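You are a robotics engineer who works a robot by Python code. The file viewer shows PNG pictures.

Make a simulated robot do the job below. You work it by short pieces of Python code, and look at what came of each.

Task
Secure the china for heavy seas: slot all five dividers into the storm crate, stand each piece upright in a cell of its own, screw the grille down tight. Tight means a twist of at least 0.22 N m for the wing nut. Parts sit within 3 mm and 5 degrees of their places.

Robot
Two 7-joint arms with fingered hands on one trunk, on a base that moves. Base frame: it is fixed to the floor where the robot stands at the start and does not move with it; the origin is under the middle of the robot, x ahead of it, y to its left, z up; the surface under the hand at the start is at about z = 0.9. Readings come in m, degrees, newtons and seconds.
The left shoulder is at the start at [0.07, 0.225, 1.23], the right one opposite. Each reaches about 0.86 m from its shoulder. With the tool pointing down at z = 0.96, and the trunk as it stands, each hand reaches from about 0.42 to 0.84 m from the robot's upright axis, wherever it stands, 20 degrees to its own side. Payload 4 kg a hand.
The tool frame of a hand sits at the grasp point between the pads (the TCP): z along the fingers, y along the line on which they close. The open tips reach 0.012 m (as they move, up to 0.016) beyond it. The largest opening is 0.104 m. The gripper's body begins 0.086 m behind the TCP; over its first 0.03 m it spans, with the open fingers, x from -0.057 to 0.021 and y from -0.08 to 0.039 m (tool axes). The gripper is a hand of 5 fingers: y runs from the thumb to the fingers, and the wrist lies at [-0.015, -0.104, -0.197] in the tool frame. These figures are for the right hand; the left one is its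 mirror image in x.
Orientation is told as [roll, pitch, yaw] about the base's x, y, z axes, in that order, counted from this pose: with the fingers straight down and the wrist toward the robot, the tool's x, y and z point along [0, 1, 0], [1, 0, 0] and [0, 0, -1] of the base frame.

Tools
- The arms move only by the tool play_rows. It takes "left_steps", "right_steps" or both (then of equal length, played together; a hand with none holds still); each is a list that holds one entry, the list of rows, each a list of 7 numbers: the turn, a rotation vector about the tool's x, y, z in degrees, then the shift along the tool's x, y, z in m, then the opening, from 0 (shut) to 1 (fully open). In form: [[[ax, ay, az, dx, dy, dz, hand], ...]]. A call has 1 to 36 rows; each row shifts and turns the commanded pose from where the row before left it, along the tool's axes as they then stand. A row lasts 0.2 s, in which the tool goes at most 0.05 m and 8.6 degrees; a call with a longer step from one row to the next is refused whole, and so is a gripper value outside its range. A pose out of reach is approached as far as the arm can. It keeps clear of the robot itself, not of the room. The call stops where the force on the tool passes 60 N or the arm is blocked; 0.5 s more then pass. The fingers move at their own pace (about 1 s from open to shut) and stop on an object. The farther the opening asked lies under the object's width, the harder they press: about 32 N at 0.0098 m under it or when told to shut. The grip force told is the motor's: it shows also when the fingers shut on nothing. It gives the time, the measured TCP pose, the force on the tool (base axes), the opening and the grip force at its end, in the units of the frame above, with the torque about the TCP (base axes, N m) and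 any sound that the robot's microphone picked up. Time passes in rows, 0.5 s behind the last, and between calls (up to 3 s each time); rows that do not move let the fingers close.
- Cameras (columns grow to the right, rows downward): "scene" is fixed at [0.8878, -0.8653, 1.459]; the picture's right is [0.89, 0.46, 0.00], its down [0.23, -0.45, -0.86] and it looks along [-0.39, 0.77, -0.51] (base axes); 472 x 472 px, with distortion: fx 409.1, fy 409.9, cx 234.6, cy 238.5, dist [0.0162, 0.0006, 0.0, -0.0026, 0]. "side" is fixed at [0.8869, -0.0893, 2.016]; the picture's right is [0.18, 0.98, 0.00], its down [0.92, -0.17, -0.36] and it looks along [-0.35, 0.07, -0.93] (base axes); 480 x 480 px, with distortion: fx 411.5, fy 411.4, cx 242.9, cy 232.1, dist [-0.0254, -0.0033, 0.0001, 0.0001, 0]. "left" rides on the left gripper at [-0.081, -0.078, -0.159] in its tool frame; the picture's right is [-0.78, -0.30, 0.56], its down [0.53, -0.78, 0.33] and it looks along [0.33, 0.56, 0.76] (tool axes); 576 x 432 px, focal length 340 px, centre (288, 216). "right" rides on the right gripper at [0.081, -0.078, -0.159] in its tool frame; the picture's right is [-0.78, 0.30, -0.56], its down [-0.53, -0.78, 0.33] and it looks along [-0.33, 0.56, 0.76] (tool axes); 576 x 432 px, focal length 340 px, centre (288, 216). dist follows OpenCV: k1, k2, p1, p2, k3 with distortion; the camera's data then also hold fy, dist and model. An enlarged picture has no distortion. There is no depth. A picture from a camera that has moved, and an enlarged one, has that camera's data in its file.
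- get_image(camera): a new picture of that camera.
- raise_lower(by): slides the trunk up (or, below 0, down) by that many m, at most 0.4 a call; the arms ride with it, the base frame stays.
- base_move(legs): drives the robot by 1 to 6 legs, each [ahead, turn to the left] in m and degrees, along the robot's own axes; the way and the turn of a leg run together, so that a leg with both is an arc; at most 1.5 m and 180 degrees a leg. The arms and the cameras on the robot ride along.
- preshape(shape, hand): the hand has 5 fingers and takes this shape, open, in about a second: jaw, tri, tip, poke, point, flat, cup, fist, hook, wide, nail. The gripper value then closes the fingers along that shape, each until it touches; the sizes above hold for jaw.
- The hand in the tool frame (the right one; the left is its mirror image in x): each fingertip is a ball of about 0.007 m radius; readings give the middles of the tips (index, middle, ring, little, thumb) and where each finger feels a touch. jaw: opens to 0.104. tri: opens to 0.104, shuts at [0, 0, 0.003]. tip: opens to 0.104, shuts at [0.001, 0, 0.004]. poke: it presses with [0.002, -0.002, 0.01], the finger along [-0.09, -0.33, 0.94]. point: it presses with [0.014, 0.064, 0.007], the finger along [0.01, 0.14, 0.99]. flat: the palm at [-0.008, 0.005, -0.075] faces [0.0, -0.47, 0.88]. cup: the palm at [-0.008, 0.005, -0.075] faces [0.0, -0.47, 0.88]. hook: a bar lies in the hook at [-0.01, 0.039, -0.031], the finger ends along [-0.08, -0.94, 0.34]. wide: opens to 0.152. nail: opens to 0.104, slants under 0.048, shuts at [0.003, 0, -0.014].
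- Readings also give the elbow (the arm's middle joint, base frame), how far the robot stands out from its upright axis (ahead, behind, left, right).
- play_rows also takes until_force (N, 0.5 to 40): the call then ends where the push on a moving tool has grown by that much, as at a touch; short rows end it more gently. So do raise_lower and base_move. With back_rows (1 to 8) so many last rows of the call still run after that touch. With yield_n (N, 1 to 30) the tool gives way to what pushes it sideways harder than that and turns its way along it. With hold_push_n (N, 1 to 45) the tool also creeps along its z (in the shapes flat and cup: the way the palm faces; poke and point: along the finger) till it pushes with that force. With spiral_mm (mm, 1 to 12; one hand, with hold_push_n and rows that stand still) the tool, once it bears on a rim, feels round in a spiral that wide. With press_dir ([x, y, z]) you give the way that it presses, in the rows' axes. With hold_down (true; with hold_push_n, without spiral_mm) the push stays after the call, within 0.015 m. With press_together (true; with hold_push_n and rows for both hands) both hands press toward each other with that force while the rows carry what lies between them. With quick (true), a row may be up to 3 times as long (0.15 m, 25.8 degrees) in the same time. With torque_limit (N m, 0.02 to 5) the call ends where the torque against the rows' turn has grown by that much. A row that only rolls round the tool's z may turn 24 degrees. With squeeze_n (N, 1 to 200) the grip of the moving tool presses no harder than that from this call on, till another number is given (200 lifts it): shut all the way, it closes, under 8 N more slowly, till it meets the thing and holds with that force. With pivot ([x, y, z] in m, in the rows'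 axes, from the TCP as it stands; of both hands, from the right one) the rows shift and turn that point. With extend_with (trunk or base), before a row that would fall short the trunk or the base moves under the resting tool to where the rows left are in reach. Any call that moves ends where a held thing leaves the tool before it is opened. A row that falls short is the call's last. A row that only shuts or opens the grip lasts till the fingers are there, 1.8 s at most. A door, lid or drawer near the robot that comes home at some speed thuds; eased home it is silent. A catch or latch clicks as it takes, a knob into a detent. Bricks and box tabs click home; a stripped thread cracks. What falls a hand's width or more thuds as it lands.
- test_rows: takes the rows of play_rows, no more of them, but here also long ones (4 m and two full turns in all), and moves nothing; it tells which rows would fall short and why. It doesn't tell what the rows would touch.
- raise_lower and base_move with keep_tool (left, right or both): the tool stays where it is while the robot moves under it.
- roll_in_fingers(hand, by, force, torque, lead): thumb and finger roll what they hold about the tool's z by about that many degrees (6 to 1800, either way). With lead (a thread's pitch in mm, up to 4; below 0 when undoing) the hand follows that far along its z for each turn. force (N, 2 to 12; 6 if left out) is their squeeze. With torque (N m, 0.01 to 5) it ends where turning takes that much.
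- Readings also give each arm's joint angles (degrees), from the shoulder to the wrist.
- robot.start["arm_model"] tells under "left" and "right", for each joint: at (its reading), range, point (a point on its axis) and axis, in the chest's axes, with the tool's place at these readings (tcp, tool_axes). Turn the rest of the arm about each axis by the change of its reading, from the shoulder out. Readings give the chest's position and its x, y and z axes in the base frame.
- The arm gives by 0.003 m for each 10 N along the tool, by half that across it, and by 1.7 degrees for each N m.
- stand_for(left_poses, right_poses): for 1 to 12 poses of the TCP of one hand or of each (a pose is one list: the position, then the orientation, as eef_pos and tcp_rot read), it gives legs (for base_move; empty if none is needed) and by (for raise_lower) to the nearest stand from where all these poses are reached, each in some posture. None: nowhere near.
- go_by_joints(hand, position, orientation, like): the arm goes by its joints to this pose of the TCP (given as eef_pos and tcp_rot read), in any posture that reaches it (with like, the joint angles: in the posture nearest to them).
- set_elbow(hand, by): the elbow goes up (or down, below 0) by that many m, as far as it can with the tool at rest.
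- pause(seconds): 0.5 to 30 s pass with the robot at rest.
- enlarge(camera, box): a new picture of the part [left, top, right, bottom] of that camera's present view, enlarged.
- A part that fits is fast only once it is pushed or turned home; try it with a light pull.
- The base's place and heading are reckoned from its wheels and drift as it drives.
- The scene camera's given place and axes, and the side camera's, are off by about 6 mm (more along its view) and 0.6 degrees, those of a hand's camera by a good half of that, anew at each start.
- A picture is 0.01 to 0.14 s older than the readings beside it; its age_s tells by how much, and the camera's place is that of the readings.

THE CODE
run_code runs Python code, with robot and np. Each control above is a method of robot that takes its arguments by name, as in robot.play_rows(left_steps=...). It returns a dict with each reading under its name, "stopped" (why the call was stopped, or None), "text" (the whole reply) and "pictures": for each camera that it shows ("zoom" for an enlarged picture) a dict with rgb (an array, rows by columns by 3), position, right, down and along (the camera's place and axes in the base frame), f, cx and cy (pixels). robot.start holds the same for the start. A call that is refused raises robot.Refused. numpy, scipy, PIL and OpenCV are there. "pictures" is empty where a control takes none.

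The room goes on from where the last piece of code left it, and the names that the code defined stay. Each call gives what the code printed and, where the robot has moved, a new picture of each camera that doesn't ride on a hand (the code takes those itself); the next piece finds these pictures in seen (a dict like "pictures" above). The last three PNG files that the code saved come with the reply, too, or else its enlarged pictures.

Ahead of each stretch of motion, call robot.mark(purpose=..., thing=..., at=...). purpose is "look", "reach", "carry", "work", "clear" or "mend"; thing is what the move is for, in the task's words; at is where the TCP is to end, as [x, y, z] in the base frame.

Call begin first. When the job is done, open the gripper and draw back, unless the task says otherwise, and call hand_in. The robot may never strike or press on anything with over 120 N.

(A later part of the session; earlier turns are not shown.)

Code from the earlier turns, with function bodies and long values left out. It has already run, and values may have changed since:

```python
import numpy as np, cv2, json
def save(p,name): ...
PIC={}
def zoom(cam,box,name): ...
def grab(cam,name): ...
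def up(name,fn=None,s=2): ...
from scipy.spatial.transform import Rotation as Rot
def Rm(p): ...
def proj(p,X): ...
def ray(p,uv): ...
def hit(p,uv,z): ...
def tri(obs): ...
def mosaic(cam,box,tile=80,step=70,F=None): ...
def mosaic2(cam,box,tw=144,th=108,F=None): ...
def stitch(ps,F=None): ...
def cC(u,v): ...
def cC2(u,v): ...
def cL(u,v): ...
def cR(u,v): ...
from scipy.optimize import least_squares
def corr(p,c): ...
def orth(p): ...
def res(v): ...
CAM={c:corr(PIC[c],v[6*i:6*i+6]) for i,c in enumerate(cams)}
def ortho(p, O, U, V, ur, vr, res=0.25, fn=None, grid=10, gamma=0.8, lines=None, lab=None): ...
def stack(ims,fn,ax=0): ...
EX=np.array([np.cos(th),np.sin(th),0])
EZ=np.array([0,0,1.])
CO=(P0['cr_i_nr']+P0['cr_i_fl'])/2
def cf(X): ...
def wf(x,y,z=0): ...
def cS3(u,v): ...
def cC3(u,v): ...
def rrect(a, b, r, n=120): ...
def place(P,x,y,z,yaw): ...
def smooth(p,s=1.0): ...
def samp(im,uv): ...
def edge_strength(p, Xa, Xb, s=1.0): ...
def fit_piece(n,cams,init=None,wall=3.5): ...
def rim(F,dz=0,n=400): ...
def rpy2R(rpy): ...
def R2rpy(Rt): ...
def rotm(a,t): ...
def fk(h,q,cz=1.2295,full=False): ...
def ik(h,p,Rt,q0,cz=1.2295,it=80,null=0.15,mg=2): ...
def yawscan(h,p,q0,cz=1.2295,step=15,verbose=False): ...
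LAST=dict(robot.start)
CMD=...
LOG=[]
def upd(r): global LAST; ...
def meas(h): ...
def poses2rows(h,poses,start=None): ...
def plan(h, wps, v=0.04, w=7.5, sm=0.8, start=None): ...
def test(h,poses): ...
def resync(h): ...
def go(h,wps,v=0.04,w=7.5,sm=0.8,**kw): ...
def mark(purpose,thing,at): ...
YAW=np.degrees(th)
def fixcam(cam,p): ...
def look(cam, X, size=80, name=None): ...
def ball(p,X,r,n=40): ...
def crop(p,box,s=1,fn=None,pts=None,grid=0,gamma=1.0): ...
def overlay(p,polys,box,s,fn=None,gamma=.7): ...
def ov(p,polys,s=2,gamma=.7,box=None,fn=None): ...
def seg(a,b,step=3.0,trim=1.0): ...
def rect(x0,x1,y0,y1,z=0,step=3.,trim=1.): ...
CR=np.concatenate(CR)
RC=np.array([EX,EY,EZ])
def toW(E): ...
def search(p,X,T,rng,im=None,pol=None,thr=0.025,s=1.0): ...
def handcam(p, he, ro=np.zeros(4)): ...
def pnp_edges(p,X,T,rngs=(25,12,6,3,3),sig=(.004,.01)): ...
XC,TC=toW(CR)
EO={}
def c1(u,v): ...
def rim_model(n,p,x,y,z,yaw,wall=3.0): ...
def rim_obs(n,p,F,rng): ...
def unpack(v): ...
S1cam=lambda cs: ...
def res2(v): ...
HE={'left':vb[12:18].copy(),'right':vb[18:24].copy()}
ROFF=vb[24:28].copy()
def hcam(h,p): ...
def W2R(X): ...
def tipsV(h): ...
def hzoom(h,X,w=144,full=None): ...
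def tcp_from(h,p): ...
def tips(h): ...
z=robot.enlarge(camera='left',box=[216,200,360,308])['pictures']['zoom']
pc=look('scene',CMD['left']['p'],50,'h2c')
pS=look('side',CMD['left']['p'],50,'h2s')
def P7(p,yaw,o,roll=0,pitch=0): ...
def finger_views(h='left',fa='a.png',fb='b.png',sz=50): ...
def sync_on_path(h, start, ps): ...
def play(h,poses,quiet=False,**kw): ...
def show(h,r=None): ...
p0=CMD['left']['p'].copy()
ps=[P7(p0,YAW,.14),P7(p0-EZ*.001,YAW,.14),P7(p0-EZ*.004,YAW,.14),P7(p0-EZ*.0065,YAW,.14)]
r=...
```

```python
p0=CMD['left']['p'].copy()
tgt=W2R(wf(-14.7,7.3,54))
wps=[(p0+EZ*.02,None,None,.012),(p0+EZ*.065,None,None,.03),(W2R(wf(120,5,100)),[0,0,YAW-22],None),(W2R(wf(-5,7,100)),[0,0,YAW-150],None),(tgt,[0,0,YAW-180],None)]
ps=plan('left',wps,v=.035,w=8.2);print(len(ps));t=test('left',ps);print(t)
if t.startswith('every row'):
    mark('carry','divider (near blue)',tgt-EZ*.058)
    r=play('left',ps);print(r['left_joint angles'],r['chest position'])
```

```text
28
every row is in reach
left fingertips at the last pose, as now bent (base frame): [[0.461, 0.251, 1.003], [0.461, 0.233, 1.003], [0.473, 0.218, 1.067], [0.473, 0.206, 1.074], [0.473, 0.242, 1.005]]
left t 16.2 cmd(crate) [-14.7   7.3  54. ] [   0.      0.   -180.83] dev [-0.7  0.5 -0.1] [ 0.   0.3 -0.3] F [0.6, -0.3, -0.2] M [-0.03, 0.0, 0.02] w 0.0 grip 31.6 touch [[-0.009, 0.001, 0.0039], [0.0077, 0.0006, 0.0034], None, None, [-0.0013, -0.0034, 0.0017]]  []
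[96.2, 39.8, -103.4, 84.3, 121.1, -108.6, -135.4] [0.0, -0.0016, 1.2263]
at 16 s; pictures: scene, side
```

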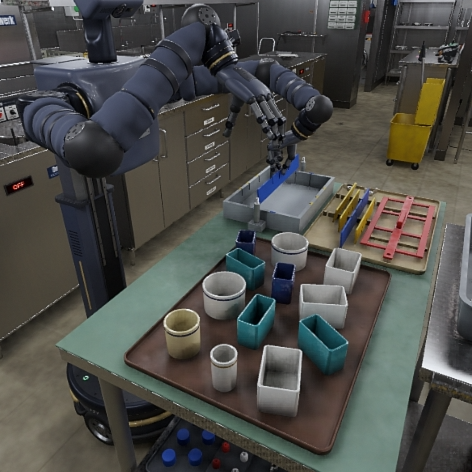

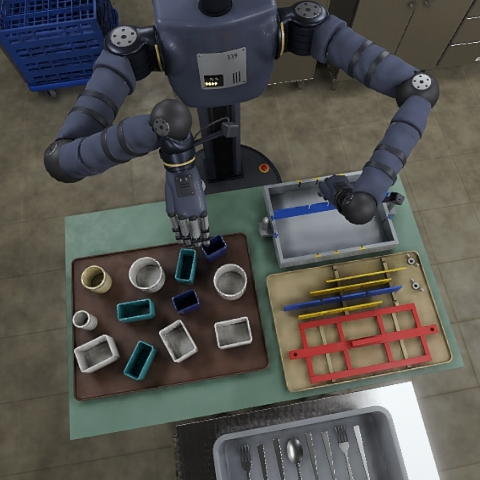

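```python
def chroma(p,col,s=1.0):
    a=cv2.GaussianBlur(p['rgb'].astype(np.float32)/255,(0,0),s);Rr,G,B=a[...,0],a[...,1],a[...,2]
    d={'B':B-(Rr+G)/2,'Y':np.minimum(Rr,G)-B,'R':Rr-(G+B)/2}[col]
    return np.clip(d/(Rr+G+B+0.15)*2.5,-.1,.8).astype(np.float32)
def plate_outline(kind,notches):
    # closed outline in (u,w), w up from the bottom edge; counter-clockwise
    if kind=='B':
        Lh=158.8;o=[(-Lh,0),(Lh,0),(Lh,45)]
        for n in sorted(notches,reverse=True): o+=[(n+2.5,45),(n+2.5,22.5),(n-2.5,22.5),(n-2.5,45)]
        o+=[(-Lh,45)]
    else:
        o=[(-107,0)]
        for n in sorted(notches): o+=[(n-2.5,0),(n-2.5,22.5),(n+2.5,22.5),(n+2.5,0)]
        o+=[(107,0),(107,22.5),(111,22.5),(111,45),(-111,45),(-111,22.5),(-107,22.5)]
    return np.array(o,float)
def plate_sil(o,camL,step=3):
    # silhouette samples in the local frame (u,n,w): point, tangent, outward
    out=[];sn=np.sign(camL[1])
    for a,b in zip(o,np.roll(o,-1,0)):
        d=b-a;Ln=np.linalg.norm(d)
        if Ln<8:continue
        nn=np.array([d[1],-d[0]])/Ln;E=seg((a[0],0,a[1]),(b[0],0,b[1]),step if Ln>46 else 1.2,2.5);N=np.array([nn[0],0,nn[1]])
        vis=((camL-E[:,:3])@N)>0;E[:,1]=np.where(vis,-2*sn,2*sn)
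        pol=np.where(vis[:,None],N+np.array([0,-sn,0]),N+np.array([0,sn,0]))
        inner=(abs(nn[0])>.5) and abs(a[0])<100
        if inner:
            dd=camL-E[:,:3];E=E[np.abs(dd[:,0]/dd[:,1])<0.9];pol=pol[:len(E)]
        if len(E):out.append(np.c_[E,pol])
    return np.concatenate(out)
def pl_T(v,base):
    # v: dx,dy,dz (mm, crate), rx,ry,rz (deg, crate axes) about the bottom centre; base: (origin in crate mm, yaw of u)
    Rb=Rot.from_rotvec(np.radians(v[3:6])).as_matrix()@rotm([0,0,1],np.radians(base[1]));return np.array(base[0])+v[:3],Rb
def pl_W(E,v,base):
    o,Rb=pl_T(v,base);return CO+(o+E[:,:3]@Rb.T)@RC/1000,E[:,3:6]@Rb.T@RC,E[:,6:9]@Rb.T@RC
def fit_plate(kind,notches,base,ps,v0=None,rngs=(9,5,3,2,1.2,1.0),verbose=True,mask=None):
    o=plate_outline(kind,notches);v=np.zeros(6) if v0 is None else np.array(v0,float);ch=[chroma(p,kind) for p in ps]
    for k,rm in enumerate(rngs):
        obs=[]
        for p,im in zip(ps,ch):
            oo,Rb=pl_T(v,base);E=plate_sil(o,Rb.T@(cf(p['position'])-oo))
            X,T,Pl=pl_W(E,v,base);sc=p['f']/np.linalg.norm(X.mean(0)-p['position'])/1000;rng=max(2,int(round(rm*sc)))
            ok,m,n=search(p,X,T,rng,im=im,pol=Pl,thr=0.07)
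            ins=cv2.remap(im,*[(m-n*3)[:,j:j+1].astype(np.float32) for j in(0,1)],cv2.INTER_LINEAR)[:,0];ok&=ins>0.25
            if mask is not None: ok&=mask(p,E,cf(X))
            if rm<1.5:
                ok2,m2,n2=search(p,X,T,rng,thr=.03);use=ok2&(np.abs(((m2-m)*n).sum(1))<2.0);m=np.where(use[:,None],m2,m)
            obs.append((p,E[ok],m[ok],n[ok],sc))
        def f(v): return np.concatenate([((proj(p,pl_W(E,v,base)[0])-m)*n).sum(1)/sc for p,E,m,n,sc in obs]+[v*0.01])
        so=least_squares(f,v,loss='cauchy',f_scale=max(.2,rm/5));v=so.x
    if verbose:
        for p,E,m,n,sc in obs:
            e=((proj(p,pl_W(E,v,base)[0])-m)*n).sum(1)/sc;print('  n',len(e),'med %.2f mad %.2f'%(np.median(e),np.median(np.abs(e))) if len(e) else '',end=';')
        oo,Rb=pl_T(v,base);Lh=o[:,0].max()
        print('\n v',v.round(2),'bottom ends',(oo-Rb[:,0]*Lh).round(1),(oo+Rb[:,0]*Lh).round(1),'top mid',(oo+Rb[:,2]*45).round(1))
    return v,[pl_W(plate_sil(o,pl_T(v,base)[1].T@(cf(p['position'])-pl_T(v,base)[0]),4),v,base)[0] for p in ps]
def crate_views(h='left',hand=True):
    s=fixcam('side',mosaic('side',[258,165,408,272]));c=fixcam('scene',mosaic('scene',[215,140,345,240]))
    out=[s,c]
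    if hand:
        p=hcam(h,mosaic2(h,[192,0,576,432] if h=='left' else [0,0,384,432],192,144))
        cc,_,st=pnp_edges(p,XC,TC,(20,10,5,3,3),(.002,.004));print('hand cam corr',cc[:3]*1000,np.degrees(cc[3:]),st);out.append(corr(p,cc))
    return out
def show3(ps,polys,extra=True):
    for p,Q,fn in zip(ps,polys,'abc'): ov(p,[Q]+([XC] if extra and fn=='c' else []),1.3 if fn!='c' else 1.0,fn=fn+'.png')
V=crate_views();base=((-14,0,13),90)
vp,sil=fit_plate('B',[-62,-10,62],base,V);show3(V,sil)
```

```text
hand cam corr [-1.5386 -8.9175 -0.0512] [ 1.3703 -0.0234  0.0254] (np.int64(62), np.float64(0.6154781909060111))
  n 193 med 0.03 mad 0.09;  n 218 med -0.07 mad 0.10;  n 9 med -0.51 mad 0.55;
 v [ 7.61 -1.67  1.37  1.01 -5.77  0.15] bottom ends [  -5.8 -160.4   11.6] [ -6.9 157.1  17.2] top mid [-10.9  -2.5  59.1]
at 16 s; pictures: a.png, b.png, c.png
```

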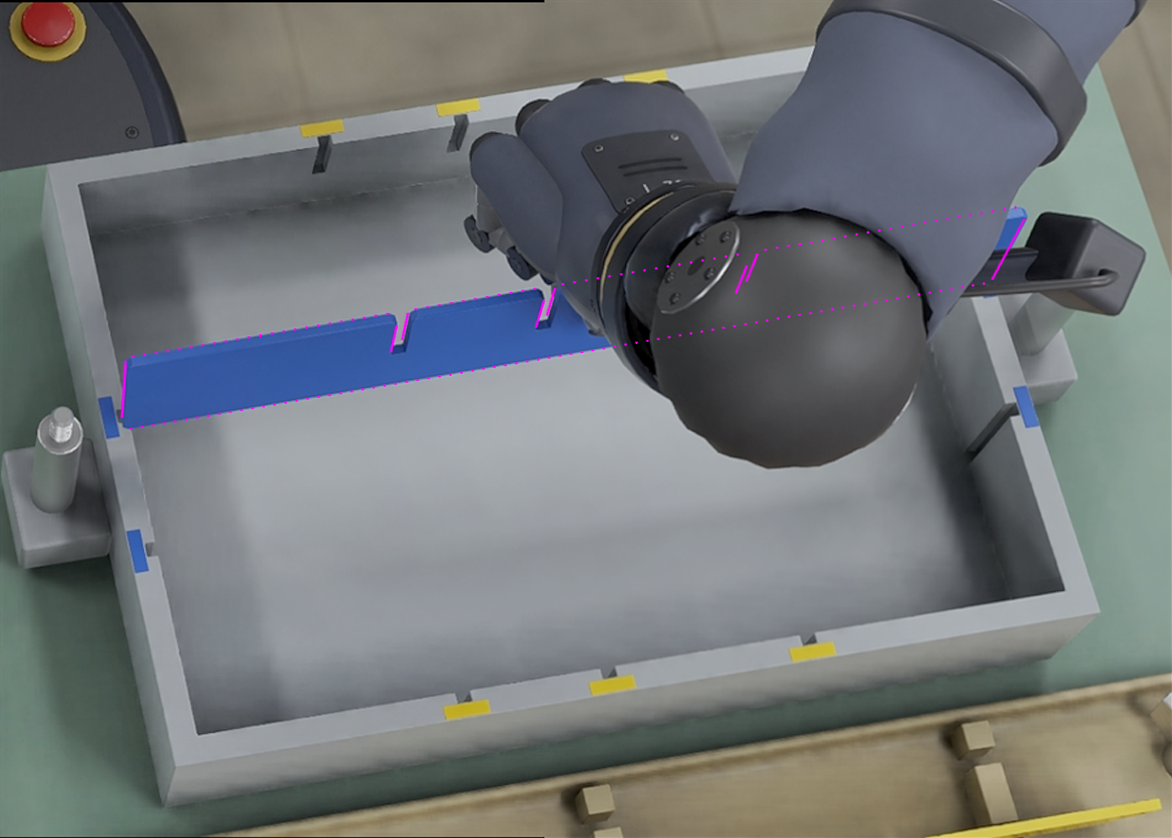

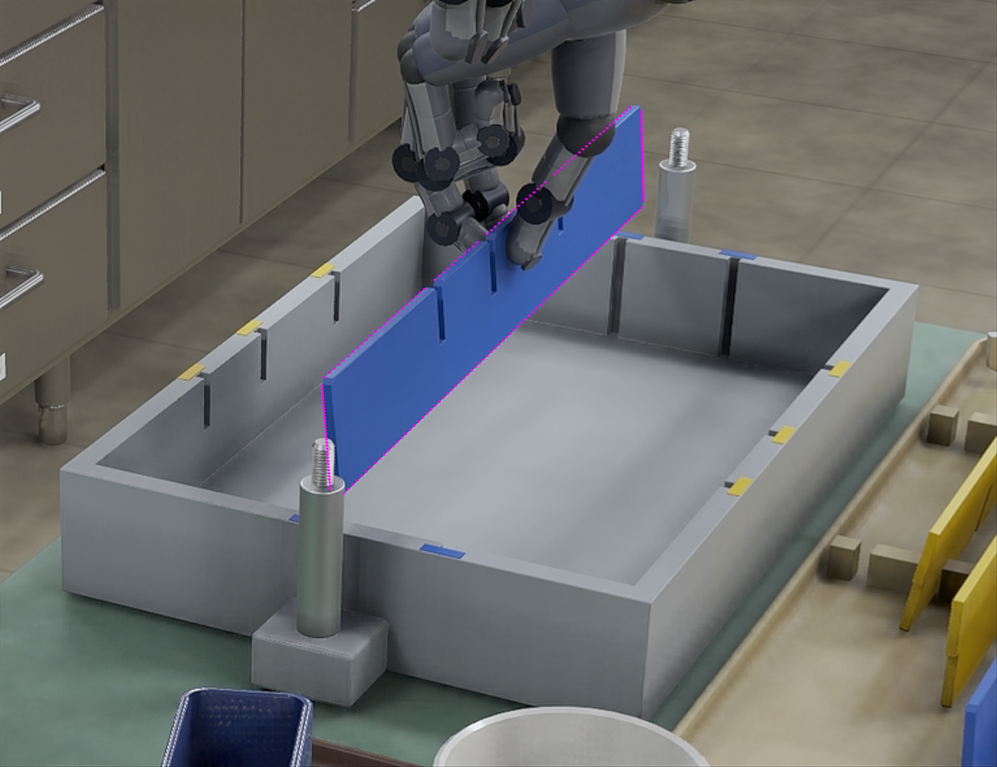

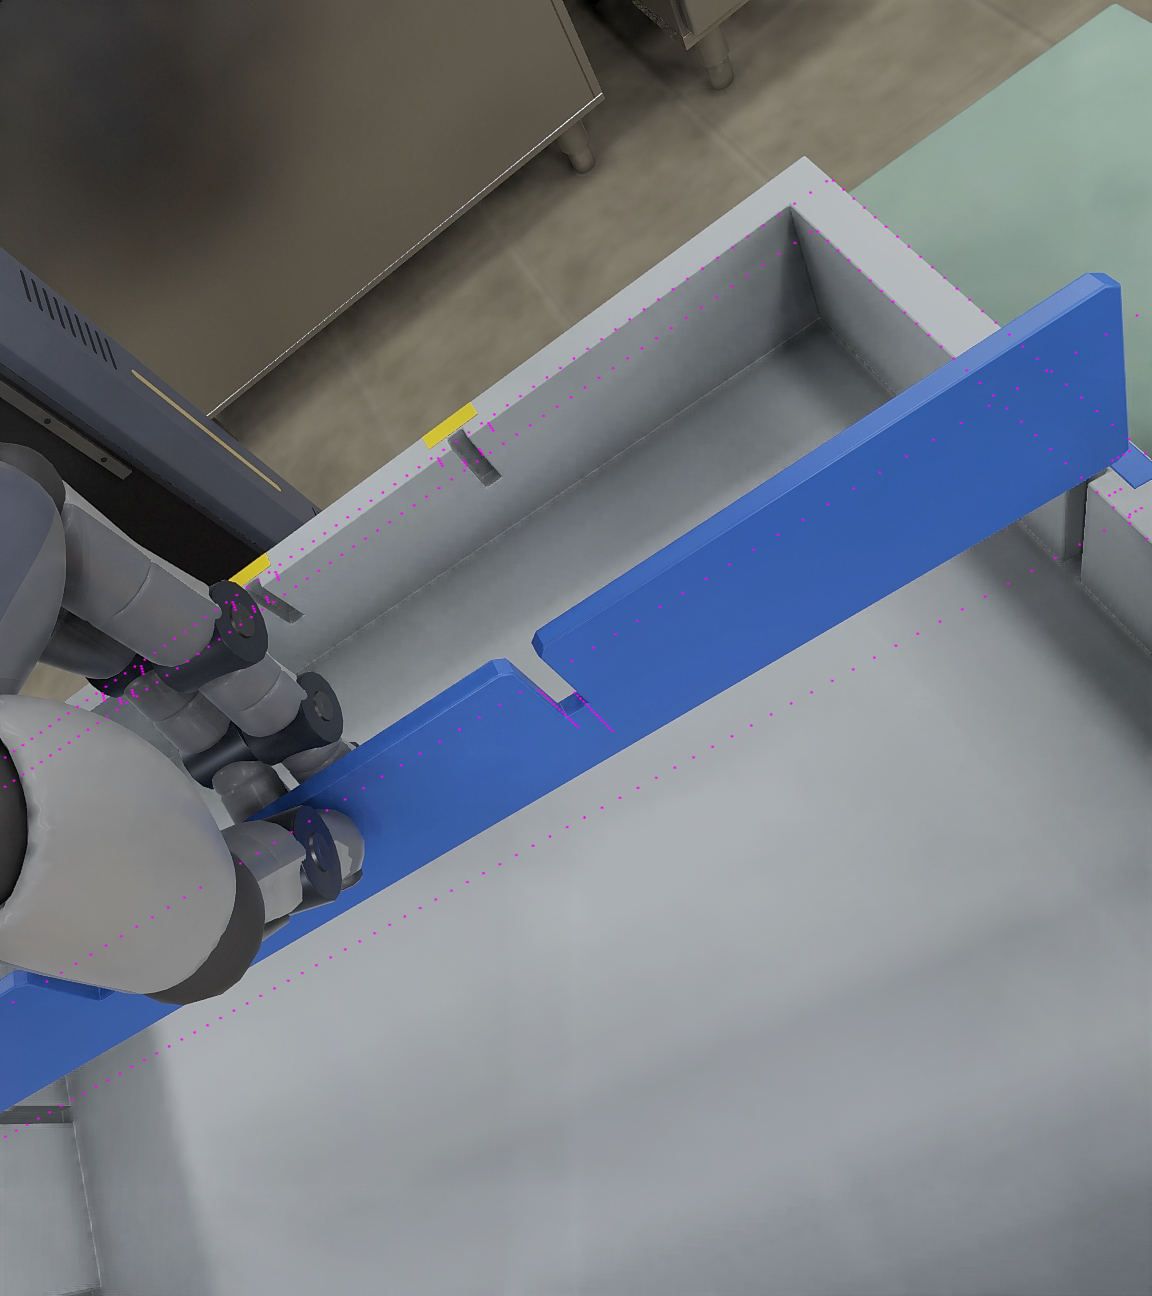

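```python
def crate_model(p,placed=False):
    c=cf(p['position']);E=[CR]
    for s in(1,-1):
        if s*c[0]<100:
            for y in(-62,-10,62):
                for e in(-2.5,2.5):E.append(seg((s*108,y+e,0),(s*108,y+e,-22.5),1.5,2))
        if s*c[1]<150:
            for x in(-14,38):
                for e in(-2.5,2.5):E.append(seg((x+e,s*156,0),(x+e,s*156,-45),1.5,2))
    return toW(np.concatenate(E))
rawL2=orth(dict(V[2]));r_=robot.get_image(camera='left')['pictures']['left']
for k in('position','right','down','along'):rawL2[k]=r_[k]
orth(rawL2);PIC['L2']=rawL2
pts=[((-118,166,0),(805,156)),((-108,156,0),(791,206)),((-115,62,0),(450,425)),((-11.5,156,0),(1088,482)),((-108,156,-45),(820,318)),((-14,-156,-45),(69,1115))]
p=hcam('left',rawL2)
f=lambda c:np.r_[np.concatenate([proj(corr(p,c),wf(*a))-uv for a,uv in pts])/2,c[:3]/.004,c[3:]/.004]
c=least_squares(f,np.zeros(6),loss='soft_l1').x;print(c[:3]*1000,np.degrees(c[3:]),f(c).round(1));p=corr(p,c)
c,EO['L2'],st=pnp_edges(p,*crate_model(p),(5,3,3),(.001,.002));print(c[:3]*1000,np.degrees(c[3:]),st);CAM['L2']=corr(p,c)
# hand-eye from the three localized left views
VIEWS={'left':[(PIC[k],CAM[k]) for k in('L','L1','L2')],'right':[(PIC['R'],CAM['R'])]}
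def calib():
    global ROFF
    def f(v):
        out=[v[0:3]/.003,v[3:6]/.005,v[6:9]/.003,v[9:12]/.005,v[12:15]/.004,v[15:16]/.003]
        for h,a in(('left',0),('right',6)):
            for raw,tr in VIEWS[h]:
                q=handcam(raw,v[a:a+6],v[12:16]);out+=[(q['position']-tr['position'])/.0008,Rot.from_matrix(Rm(q).T@Rm(tr)).as_rotvec()/.002]
        return np.concatenate(out)
    v=least_squares(f,np.zeros(16)).x;HE['left']=v[:6];HE['right']=v[6:12];ROFF=v[12:16]
    print('heL',v[:3]*1000,np.degrees(v[3:6]),'heR',v[6:9]*1000,np.degrees(v[9:12]),'ROFF',v[12:15]*1000,np.degrees(v[15]));print(f(v)[16:].reshape(-1,6).round(1))
calib()
V[2]=CAM['L2'];vp,sil=fit_plate('B',[-62,-10,62],base,V,v0=vp);show3(V,sil)
```

```text
[ 6.5935 -3.4373 -0.7976] [ 0.0524  0.0071 -0.0336] [ 0.2 -0.3 -0.5 -0.1  0.4  0.7 -0.2  0.5  0.2 -0.8 -0.1 -0.   1.6 -0.9 -0.2  0.2  0.  -0.1]
[-0.1427  0.904  -0.4186] [-0.145  -0.016   0.0815] (np.int64(283), np.float64(0.5451770543636681))
heL [ 0.5429  2.9109 -4.7062] [-0.0112 -0.1358 -0.1495] heR [-3.2358  0.624  -0.2542] [-0.0237  0.1235 -0.0806] ROFF [ 3.842  -0.6614  0.8357] -0.0009339858051992874
[[ 0.2 -0.1 -0.5 -0.3 -0.   0.7]
 [-0.1  0.2 -0.6  0.8  0.2 -0.7]
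 [-0.4  0.1  0.9  0.6  0.  -0.3]
 [ 0.1 -0.2  0.2  0.2  0.  -0. ]]
  n 215 med 0.06 mad 0.16;  n 218 med -0.08 mad 0.09;  n 198 med 0.02 mad 0.10;
 v [ 7.5  -1.16  1.28  1.08 -5.81  0.16] bottom ends [  -5.9 -159.9   11.3] [ -7.1 157.6  17.2] top mid [-11.  -2.  59.]
at 16 s; pictures: a.png, b.png, c.png
```

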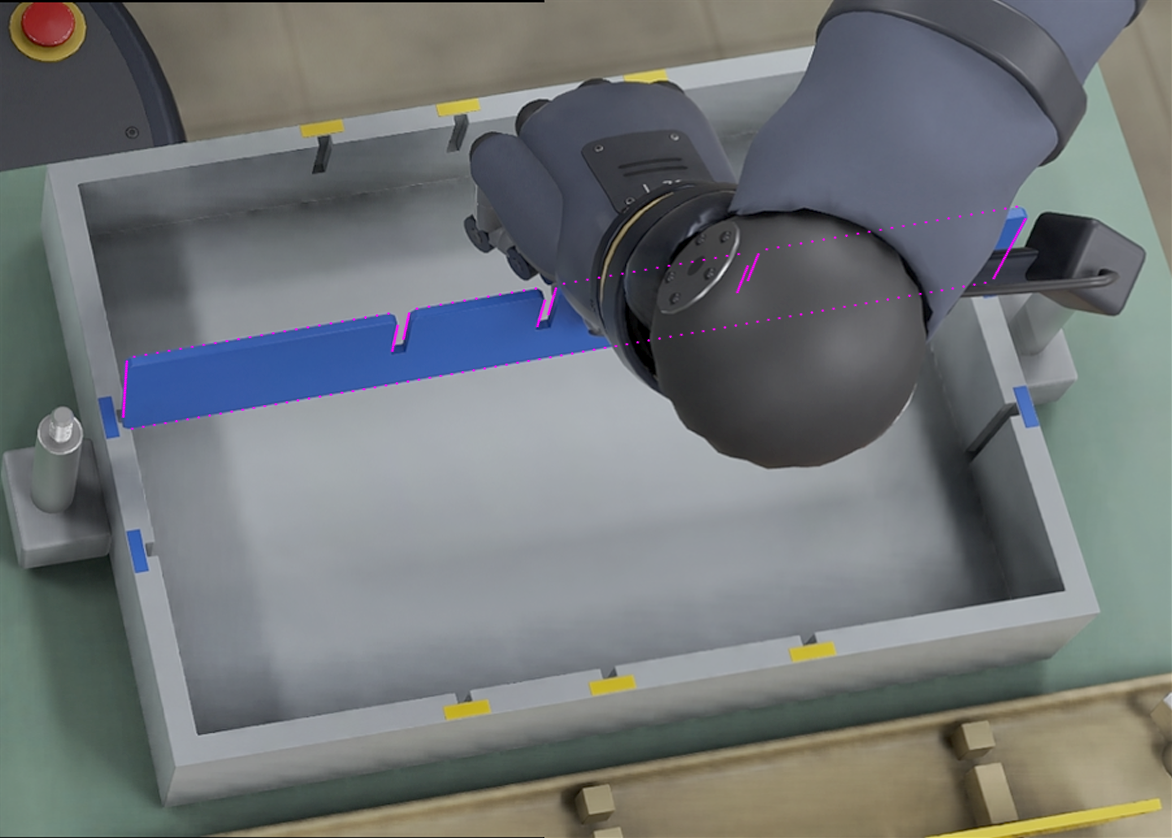

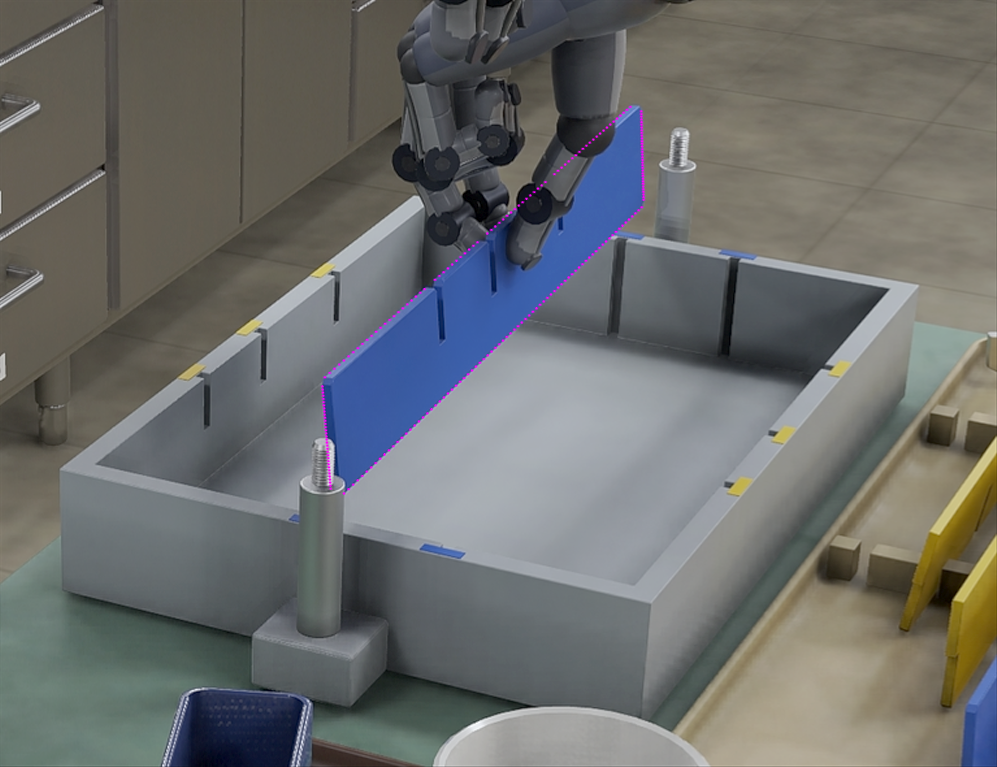

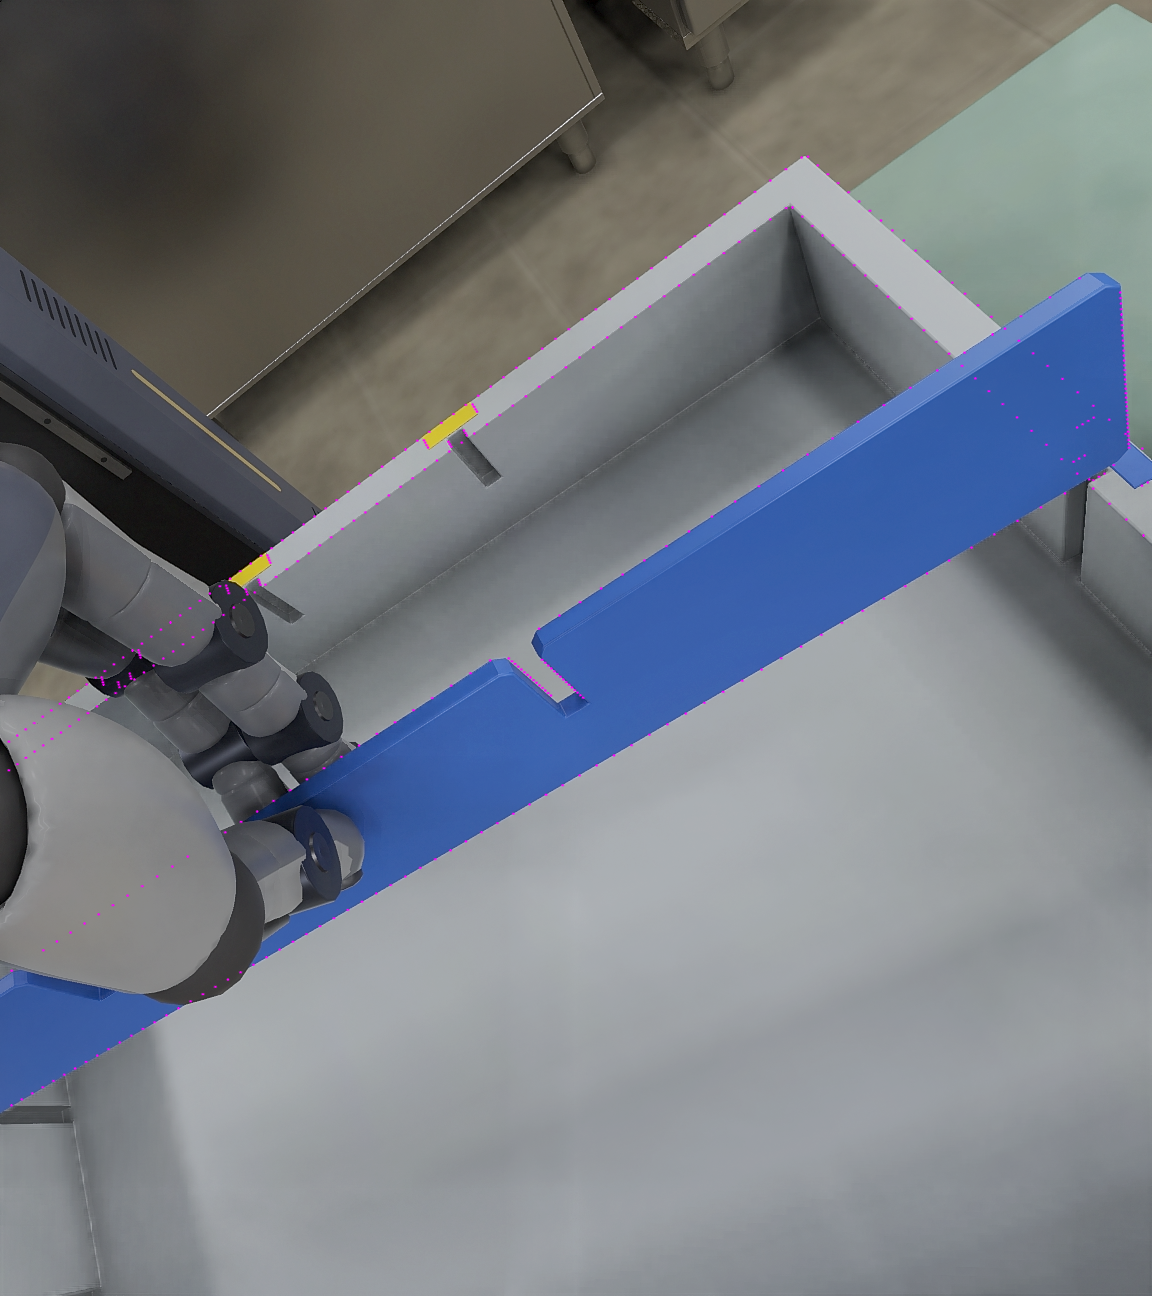

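```python
def rigid_target(h,v,base,o_t,Rt=None):
    o,Rb=pl_T(v,base);Rt=rotm([0,0,1],np.radians(base[1])) if Rt is None else Rt
    D=RC.T@(Rt@Rb.T)@RC;pv=CMD[h]['p']+ROFF[:3]
    pn=wf(*o_t)+D@(pv-wf(*o));rp=R2rpy(D@rpy2R(CMD[h]['rpy']));rp[2]+=360*np.round((CMD[h]['rpy'][2]-rp[2])/360)
    return pn-ROFF[:3],rp
pn,rp=rigid_target('left',vp,base,(-14,0,3.5));print(cf(pn+ROFF[:3]),rp)
ps=plan('left',[(pn,rp,None)],v=.006,w=2.5,sm=.6);t=test('left',np.vstack([ps,np.r_[pn-EZ*.05,rp,0]]));print(len(ps),t)
if t.startswith('every row'):
    r=play('left',ps);print(r['left_joint angles'])
    def crate_views(h='left',hand=True,box=None):
        out=[fixcam('side',mosaic('side',[258,165,408,272])),fixcam('scene',mosaic('scene',[215,140,345,240]))]
        if hand:
            raw=orth(mosaic2(h,box or ([192,0,576,432] if h=='left' else [0,0,384,432]),192,144));p=hcam(h,raw)
            cc,_,st=pnp_edges(p,*crate_model(p),(10,5,3,3),(.001,.002));print('hand cam corr',(cc[:3]*1000).round(1),np.degrees(cc[3:]).round(2),st);out.append(corr(p,cc))
            if st[0]>120 and np.linalg.norm(cc[:3])<.005: VIEWS[h].append(({k:raw[k] for k in raw if k!='rgb'},{k:out[-1][k] for k in raw if k!='rgb'}))
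        return out
    V=crate_views();base=((-14,0,3.5),90)
    vp,sil=fit_plate('B',[-62,-10,62],base,V,rngs=(3,2,1.2,1.0));show3(V,sil)
```

```text
[-15.0168   8.1173  43.7351] [   1.0907   -5.8056 -181.0431]
4 every row is in reach
left fingertips at the last pose, as now bent (base frame): [[0.457, 0.253, 0.943], [0.457, 0.236, 0.945], [0.473, 0.22, 1.012], [0.474, 0.208, 1.017], [0.469, 0.245, 0.944]]
left t 17.3 cmd(crate) [-15.    8.1  43.7] [   1.09   -5.81 -181.04] dev [-0.6  2.2 -1.1] [ 0.1 -0.1 -0.1] F [0.3, -0.4, -1.1] M [0.0, 0.01, -0.04] w 0.0 grip 31.9 touch [[-0.0092, 0.0012, 0.0038], [0.0085, 0.0011, 0.0027], None, None, [-0.0012, -0.0023, 0.0023]]  []
[95.7, 37.7, -107.5, 79.5, 125.0, -109.8, -139.3]
hand cam corr [1.3 0.  0.2] [ 0.04 -0.01 -0.  ] (np.int64(280), np.float64(0.48640510262535164))
  n 175 med 0.06 mad 0.08;  n 201 med -0.03 mad 0.07;  n 198 med -0.02 mad 0.09;
 v [ 0.19  0.32 -0.06 -0.04 -0.26  0.31] bottom ends [ -13.  -158.5    3.6] [-14.7 159.1   3.3] top mid [-14.    0.3  48.4]
at 17 s; pictures: scene, side, a.png, b.png, c.png
```

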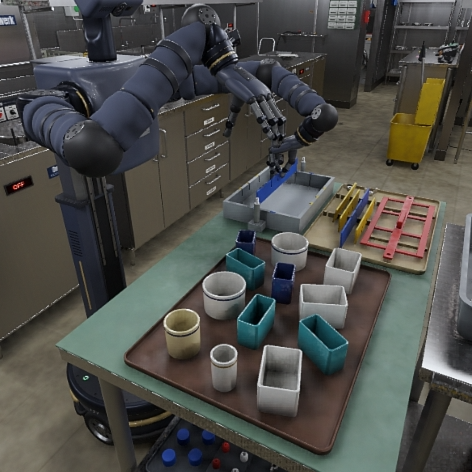

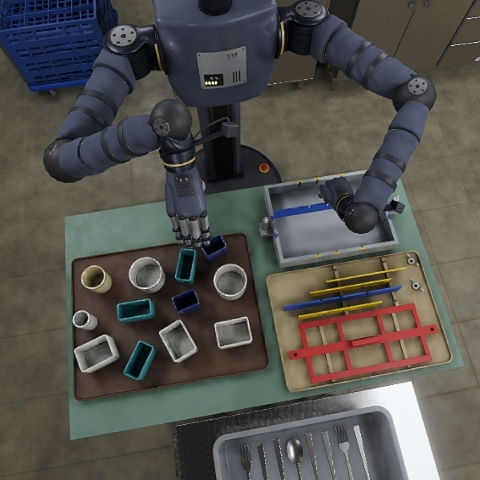

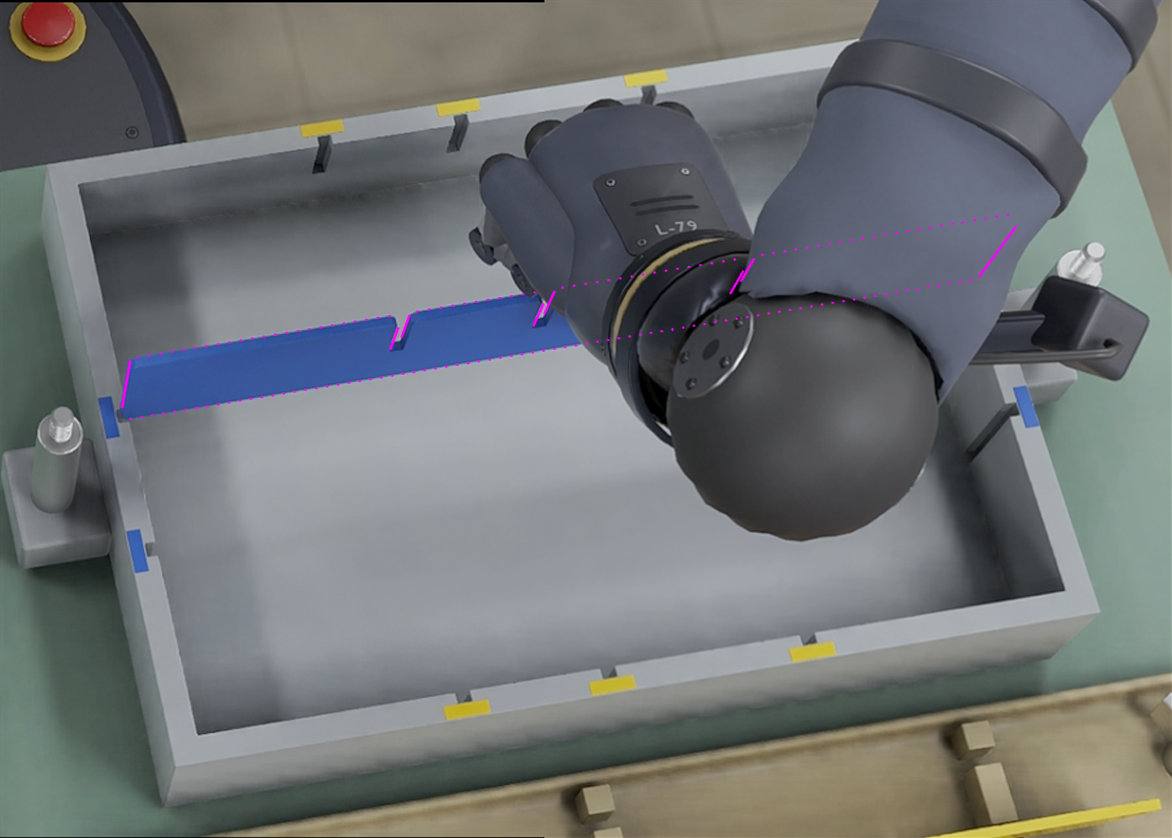

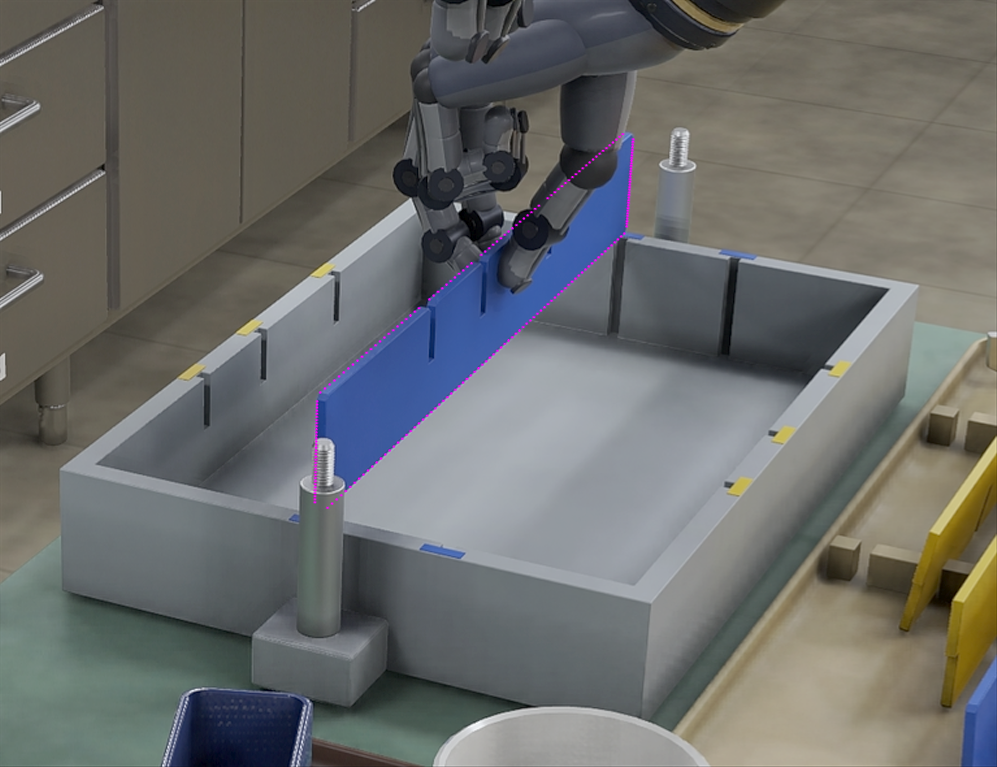

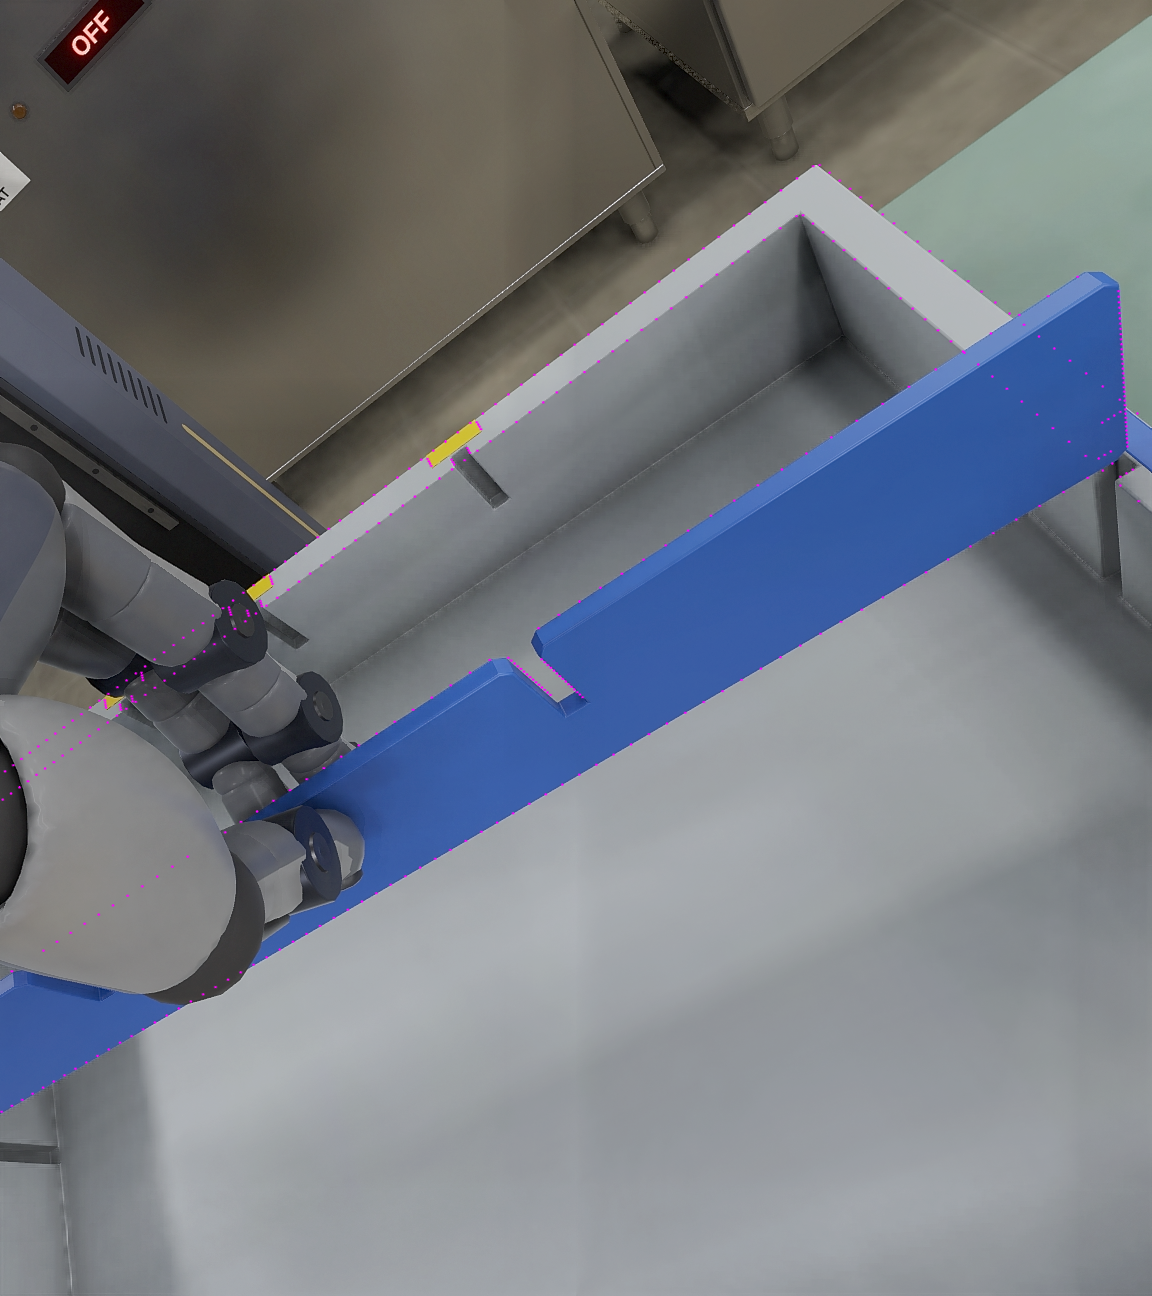

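```python
pn,rp=rigid_target('left',vp,base,(-14,0,1.5))
r=play('left',[np.r_[(pn+CMD['left']['p'])/2,rp,0],np.r_[pn,rp,0]])
V=crate_views();base=((-14,0,1.5),90)
vp,sil=fit_plate('B',[-62,-10,62],base,V,rngs=(3,2,1.2,1.0))
```

```text
left t 18.1 cmd(crate) [-15.    7.8  41.8] [   1.05   -6.07 -181.35] dev [ 0.3 -0.6 -1.7] [-0.2  0.   0.3] F [-0.7, -0.2, -0.1] M [0.01, 0.01, -0.02] w 0.0 grip 32.4 touch [[-0.009, 0.0013, 0.0042], [0.0088, 0.0013, 0.0032], None, None, [-0.0006, -0.0034, 0.0027]]  []
hand cam corr [ 0.3 -0.1 -0.6] [ 0.05  0.03 -0.02] (np.int64(281), np.float64(0.5370311327906078))
  n 175 med 0.07 mad 0.11;  n 201 med -0.02 mad 0.07;  n 199 med -0.01 mad 0.07;
 v [ 0.25 -1.42 -0.   -0.24  0.33  1.1 ] bottom ends [ -10.7 -160.2    2.2] [-16.8 157.4   0.8] top mid [-13.5  -1.2  46.5]
at 18 s; pictures: scene, side, 222_zoom.png, 223_zoom.png, 224_zoom.png
```

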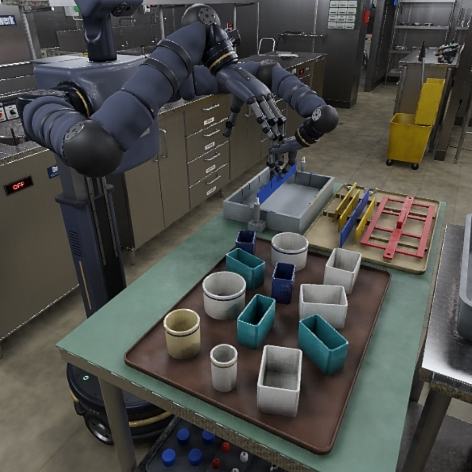

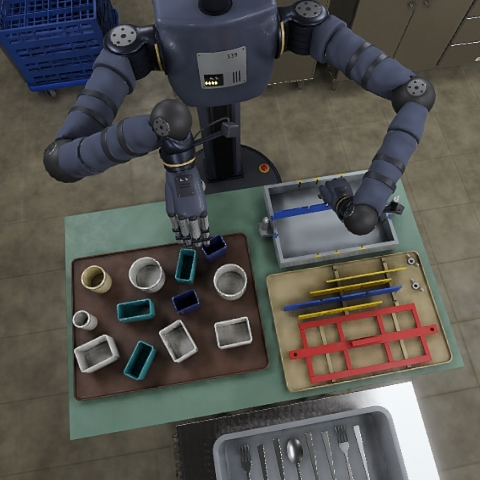

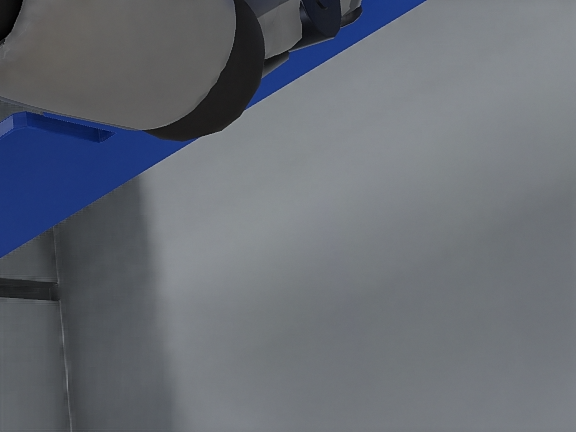

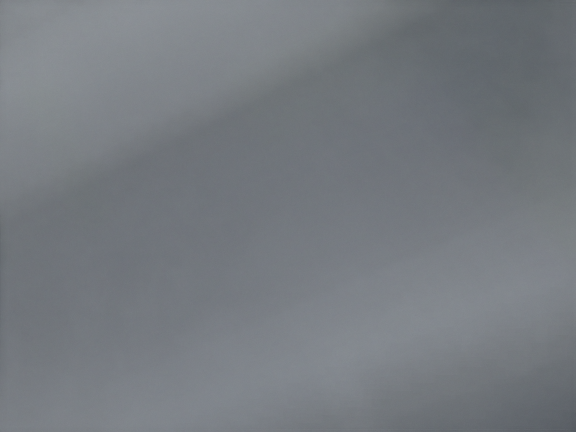

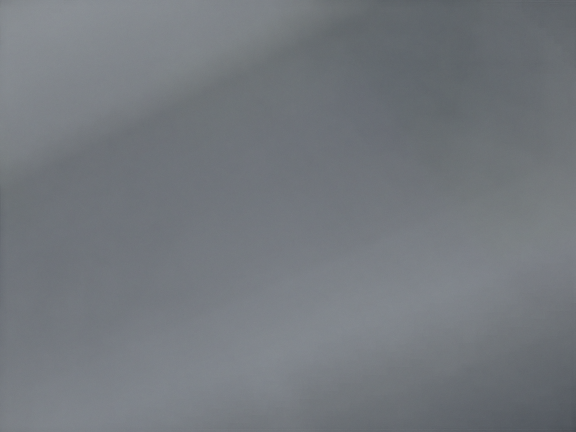

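```python
def tcp_true(h,tr):
    # TCP pose (vision frame) from a localized hand camera
    he=HE[h];M=Rot.from_rotvec(he[3:]).as_matrix()@Rm(tr);q=dict(position=tr['position']-he[:3]@M,right=M[0],down=M[1],along=M[2])
    return tcp_from(h,q)
for raw,tr in VIEWS['left'][2:]:
    a,b=tcp_true('left',tr);a2,b2=tcp_from('left',raw);print(cf(a).round(1),R2rpy(b).round(2),'raw',cf(a2+ROFF[:3]).round(1),R2rpy(b2).round(2))
for l in LOG[-3:]:print(l['time'],l['left_tcp_rot'],l['left_joint angles'],l['chest position'],l['robot x, y, heading'],l['chest axes'])
show3(V,sil)
```

```text
[-9.7  7.1 53.8] [ -0.02  -0.2  178.9 ] raw [-10.1   7.3  54.5] [ -0.09  -0.2  178.87]
[-13.2   9.3  43. ] [  1.17  -5.7  178.88] raw [-14.5   9.2  42.8] [  1.2   -5.7  178.88]
[-13.1   7.9  40.8] [  1.33  -6.22 178.77] raw [-13.3   7.9  41.5] [  1.38  -6.19 178.79]
16.2 [0.0, -0.3, 178.9] [96.2, 39.8, -103.4, 84.3, 121.1, -108.6, -135.4] [0.0, -0.0016, 1.2263] [-0.0001, 0.0015, -0.1] [[1.0, 0.0, -0.0003], [0.0, 1.0, -0.0002], [0.0003, 0.0002, 1.0]]
17.3 [1.0, -5.7, 178.9] [95.7, 37.7, -107.5, 79.5, 125.0, -109.8, -139.3] [-0.0003, 0.0004, 1.2298] [-0.0001, 0.0015, -0.1] [[1.0, 0.0, -0.0002], [0.0, 1.0, -0.0003], [0.0002, 0.0003, 1.0]]
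18.1 [1.3, -6.1, 178.9] [95.3, 37.4, -107.5, 79.0, 125.2, -109.9, -139.6] [-0.0001, 0.0, 1.2298] [-0.0001, 0.0015, -0.1] [[1.0, 0.0, -0.0003], [0.0, 1.0, 0.0001], [0.0003, -0.0001, 1.0]]
at 18 s; pictures: a.png, b.png, c.png
```

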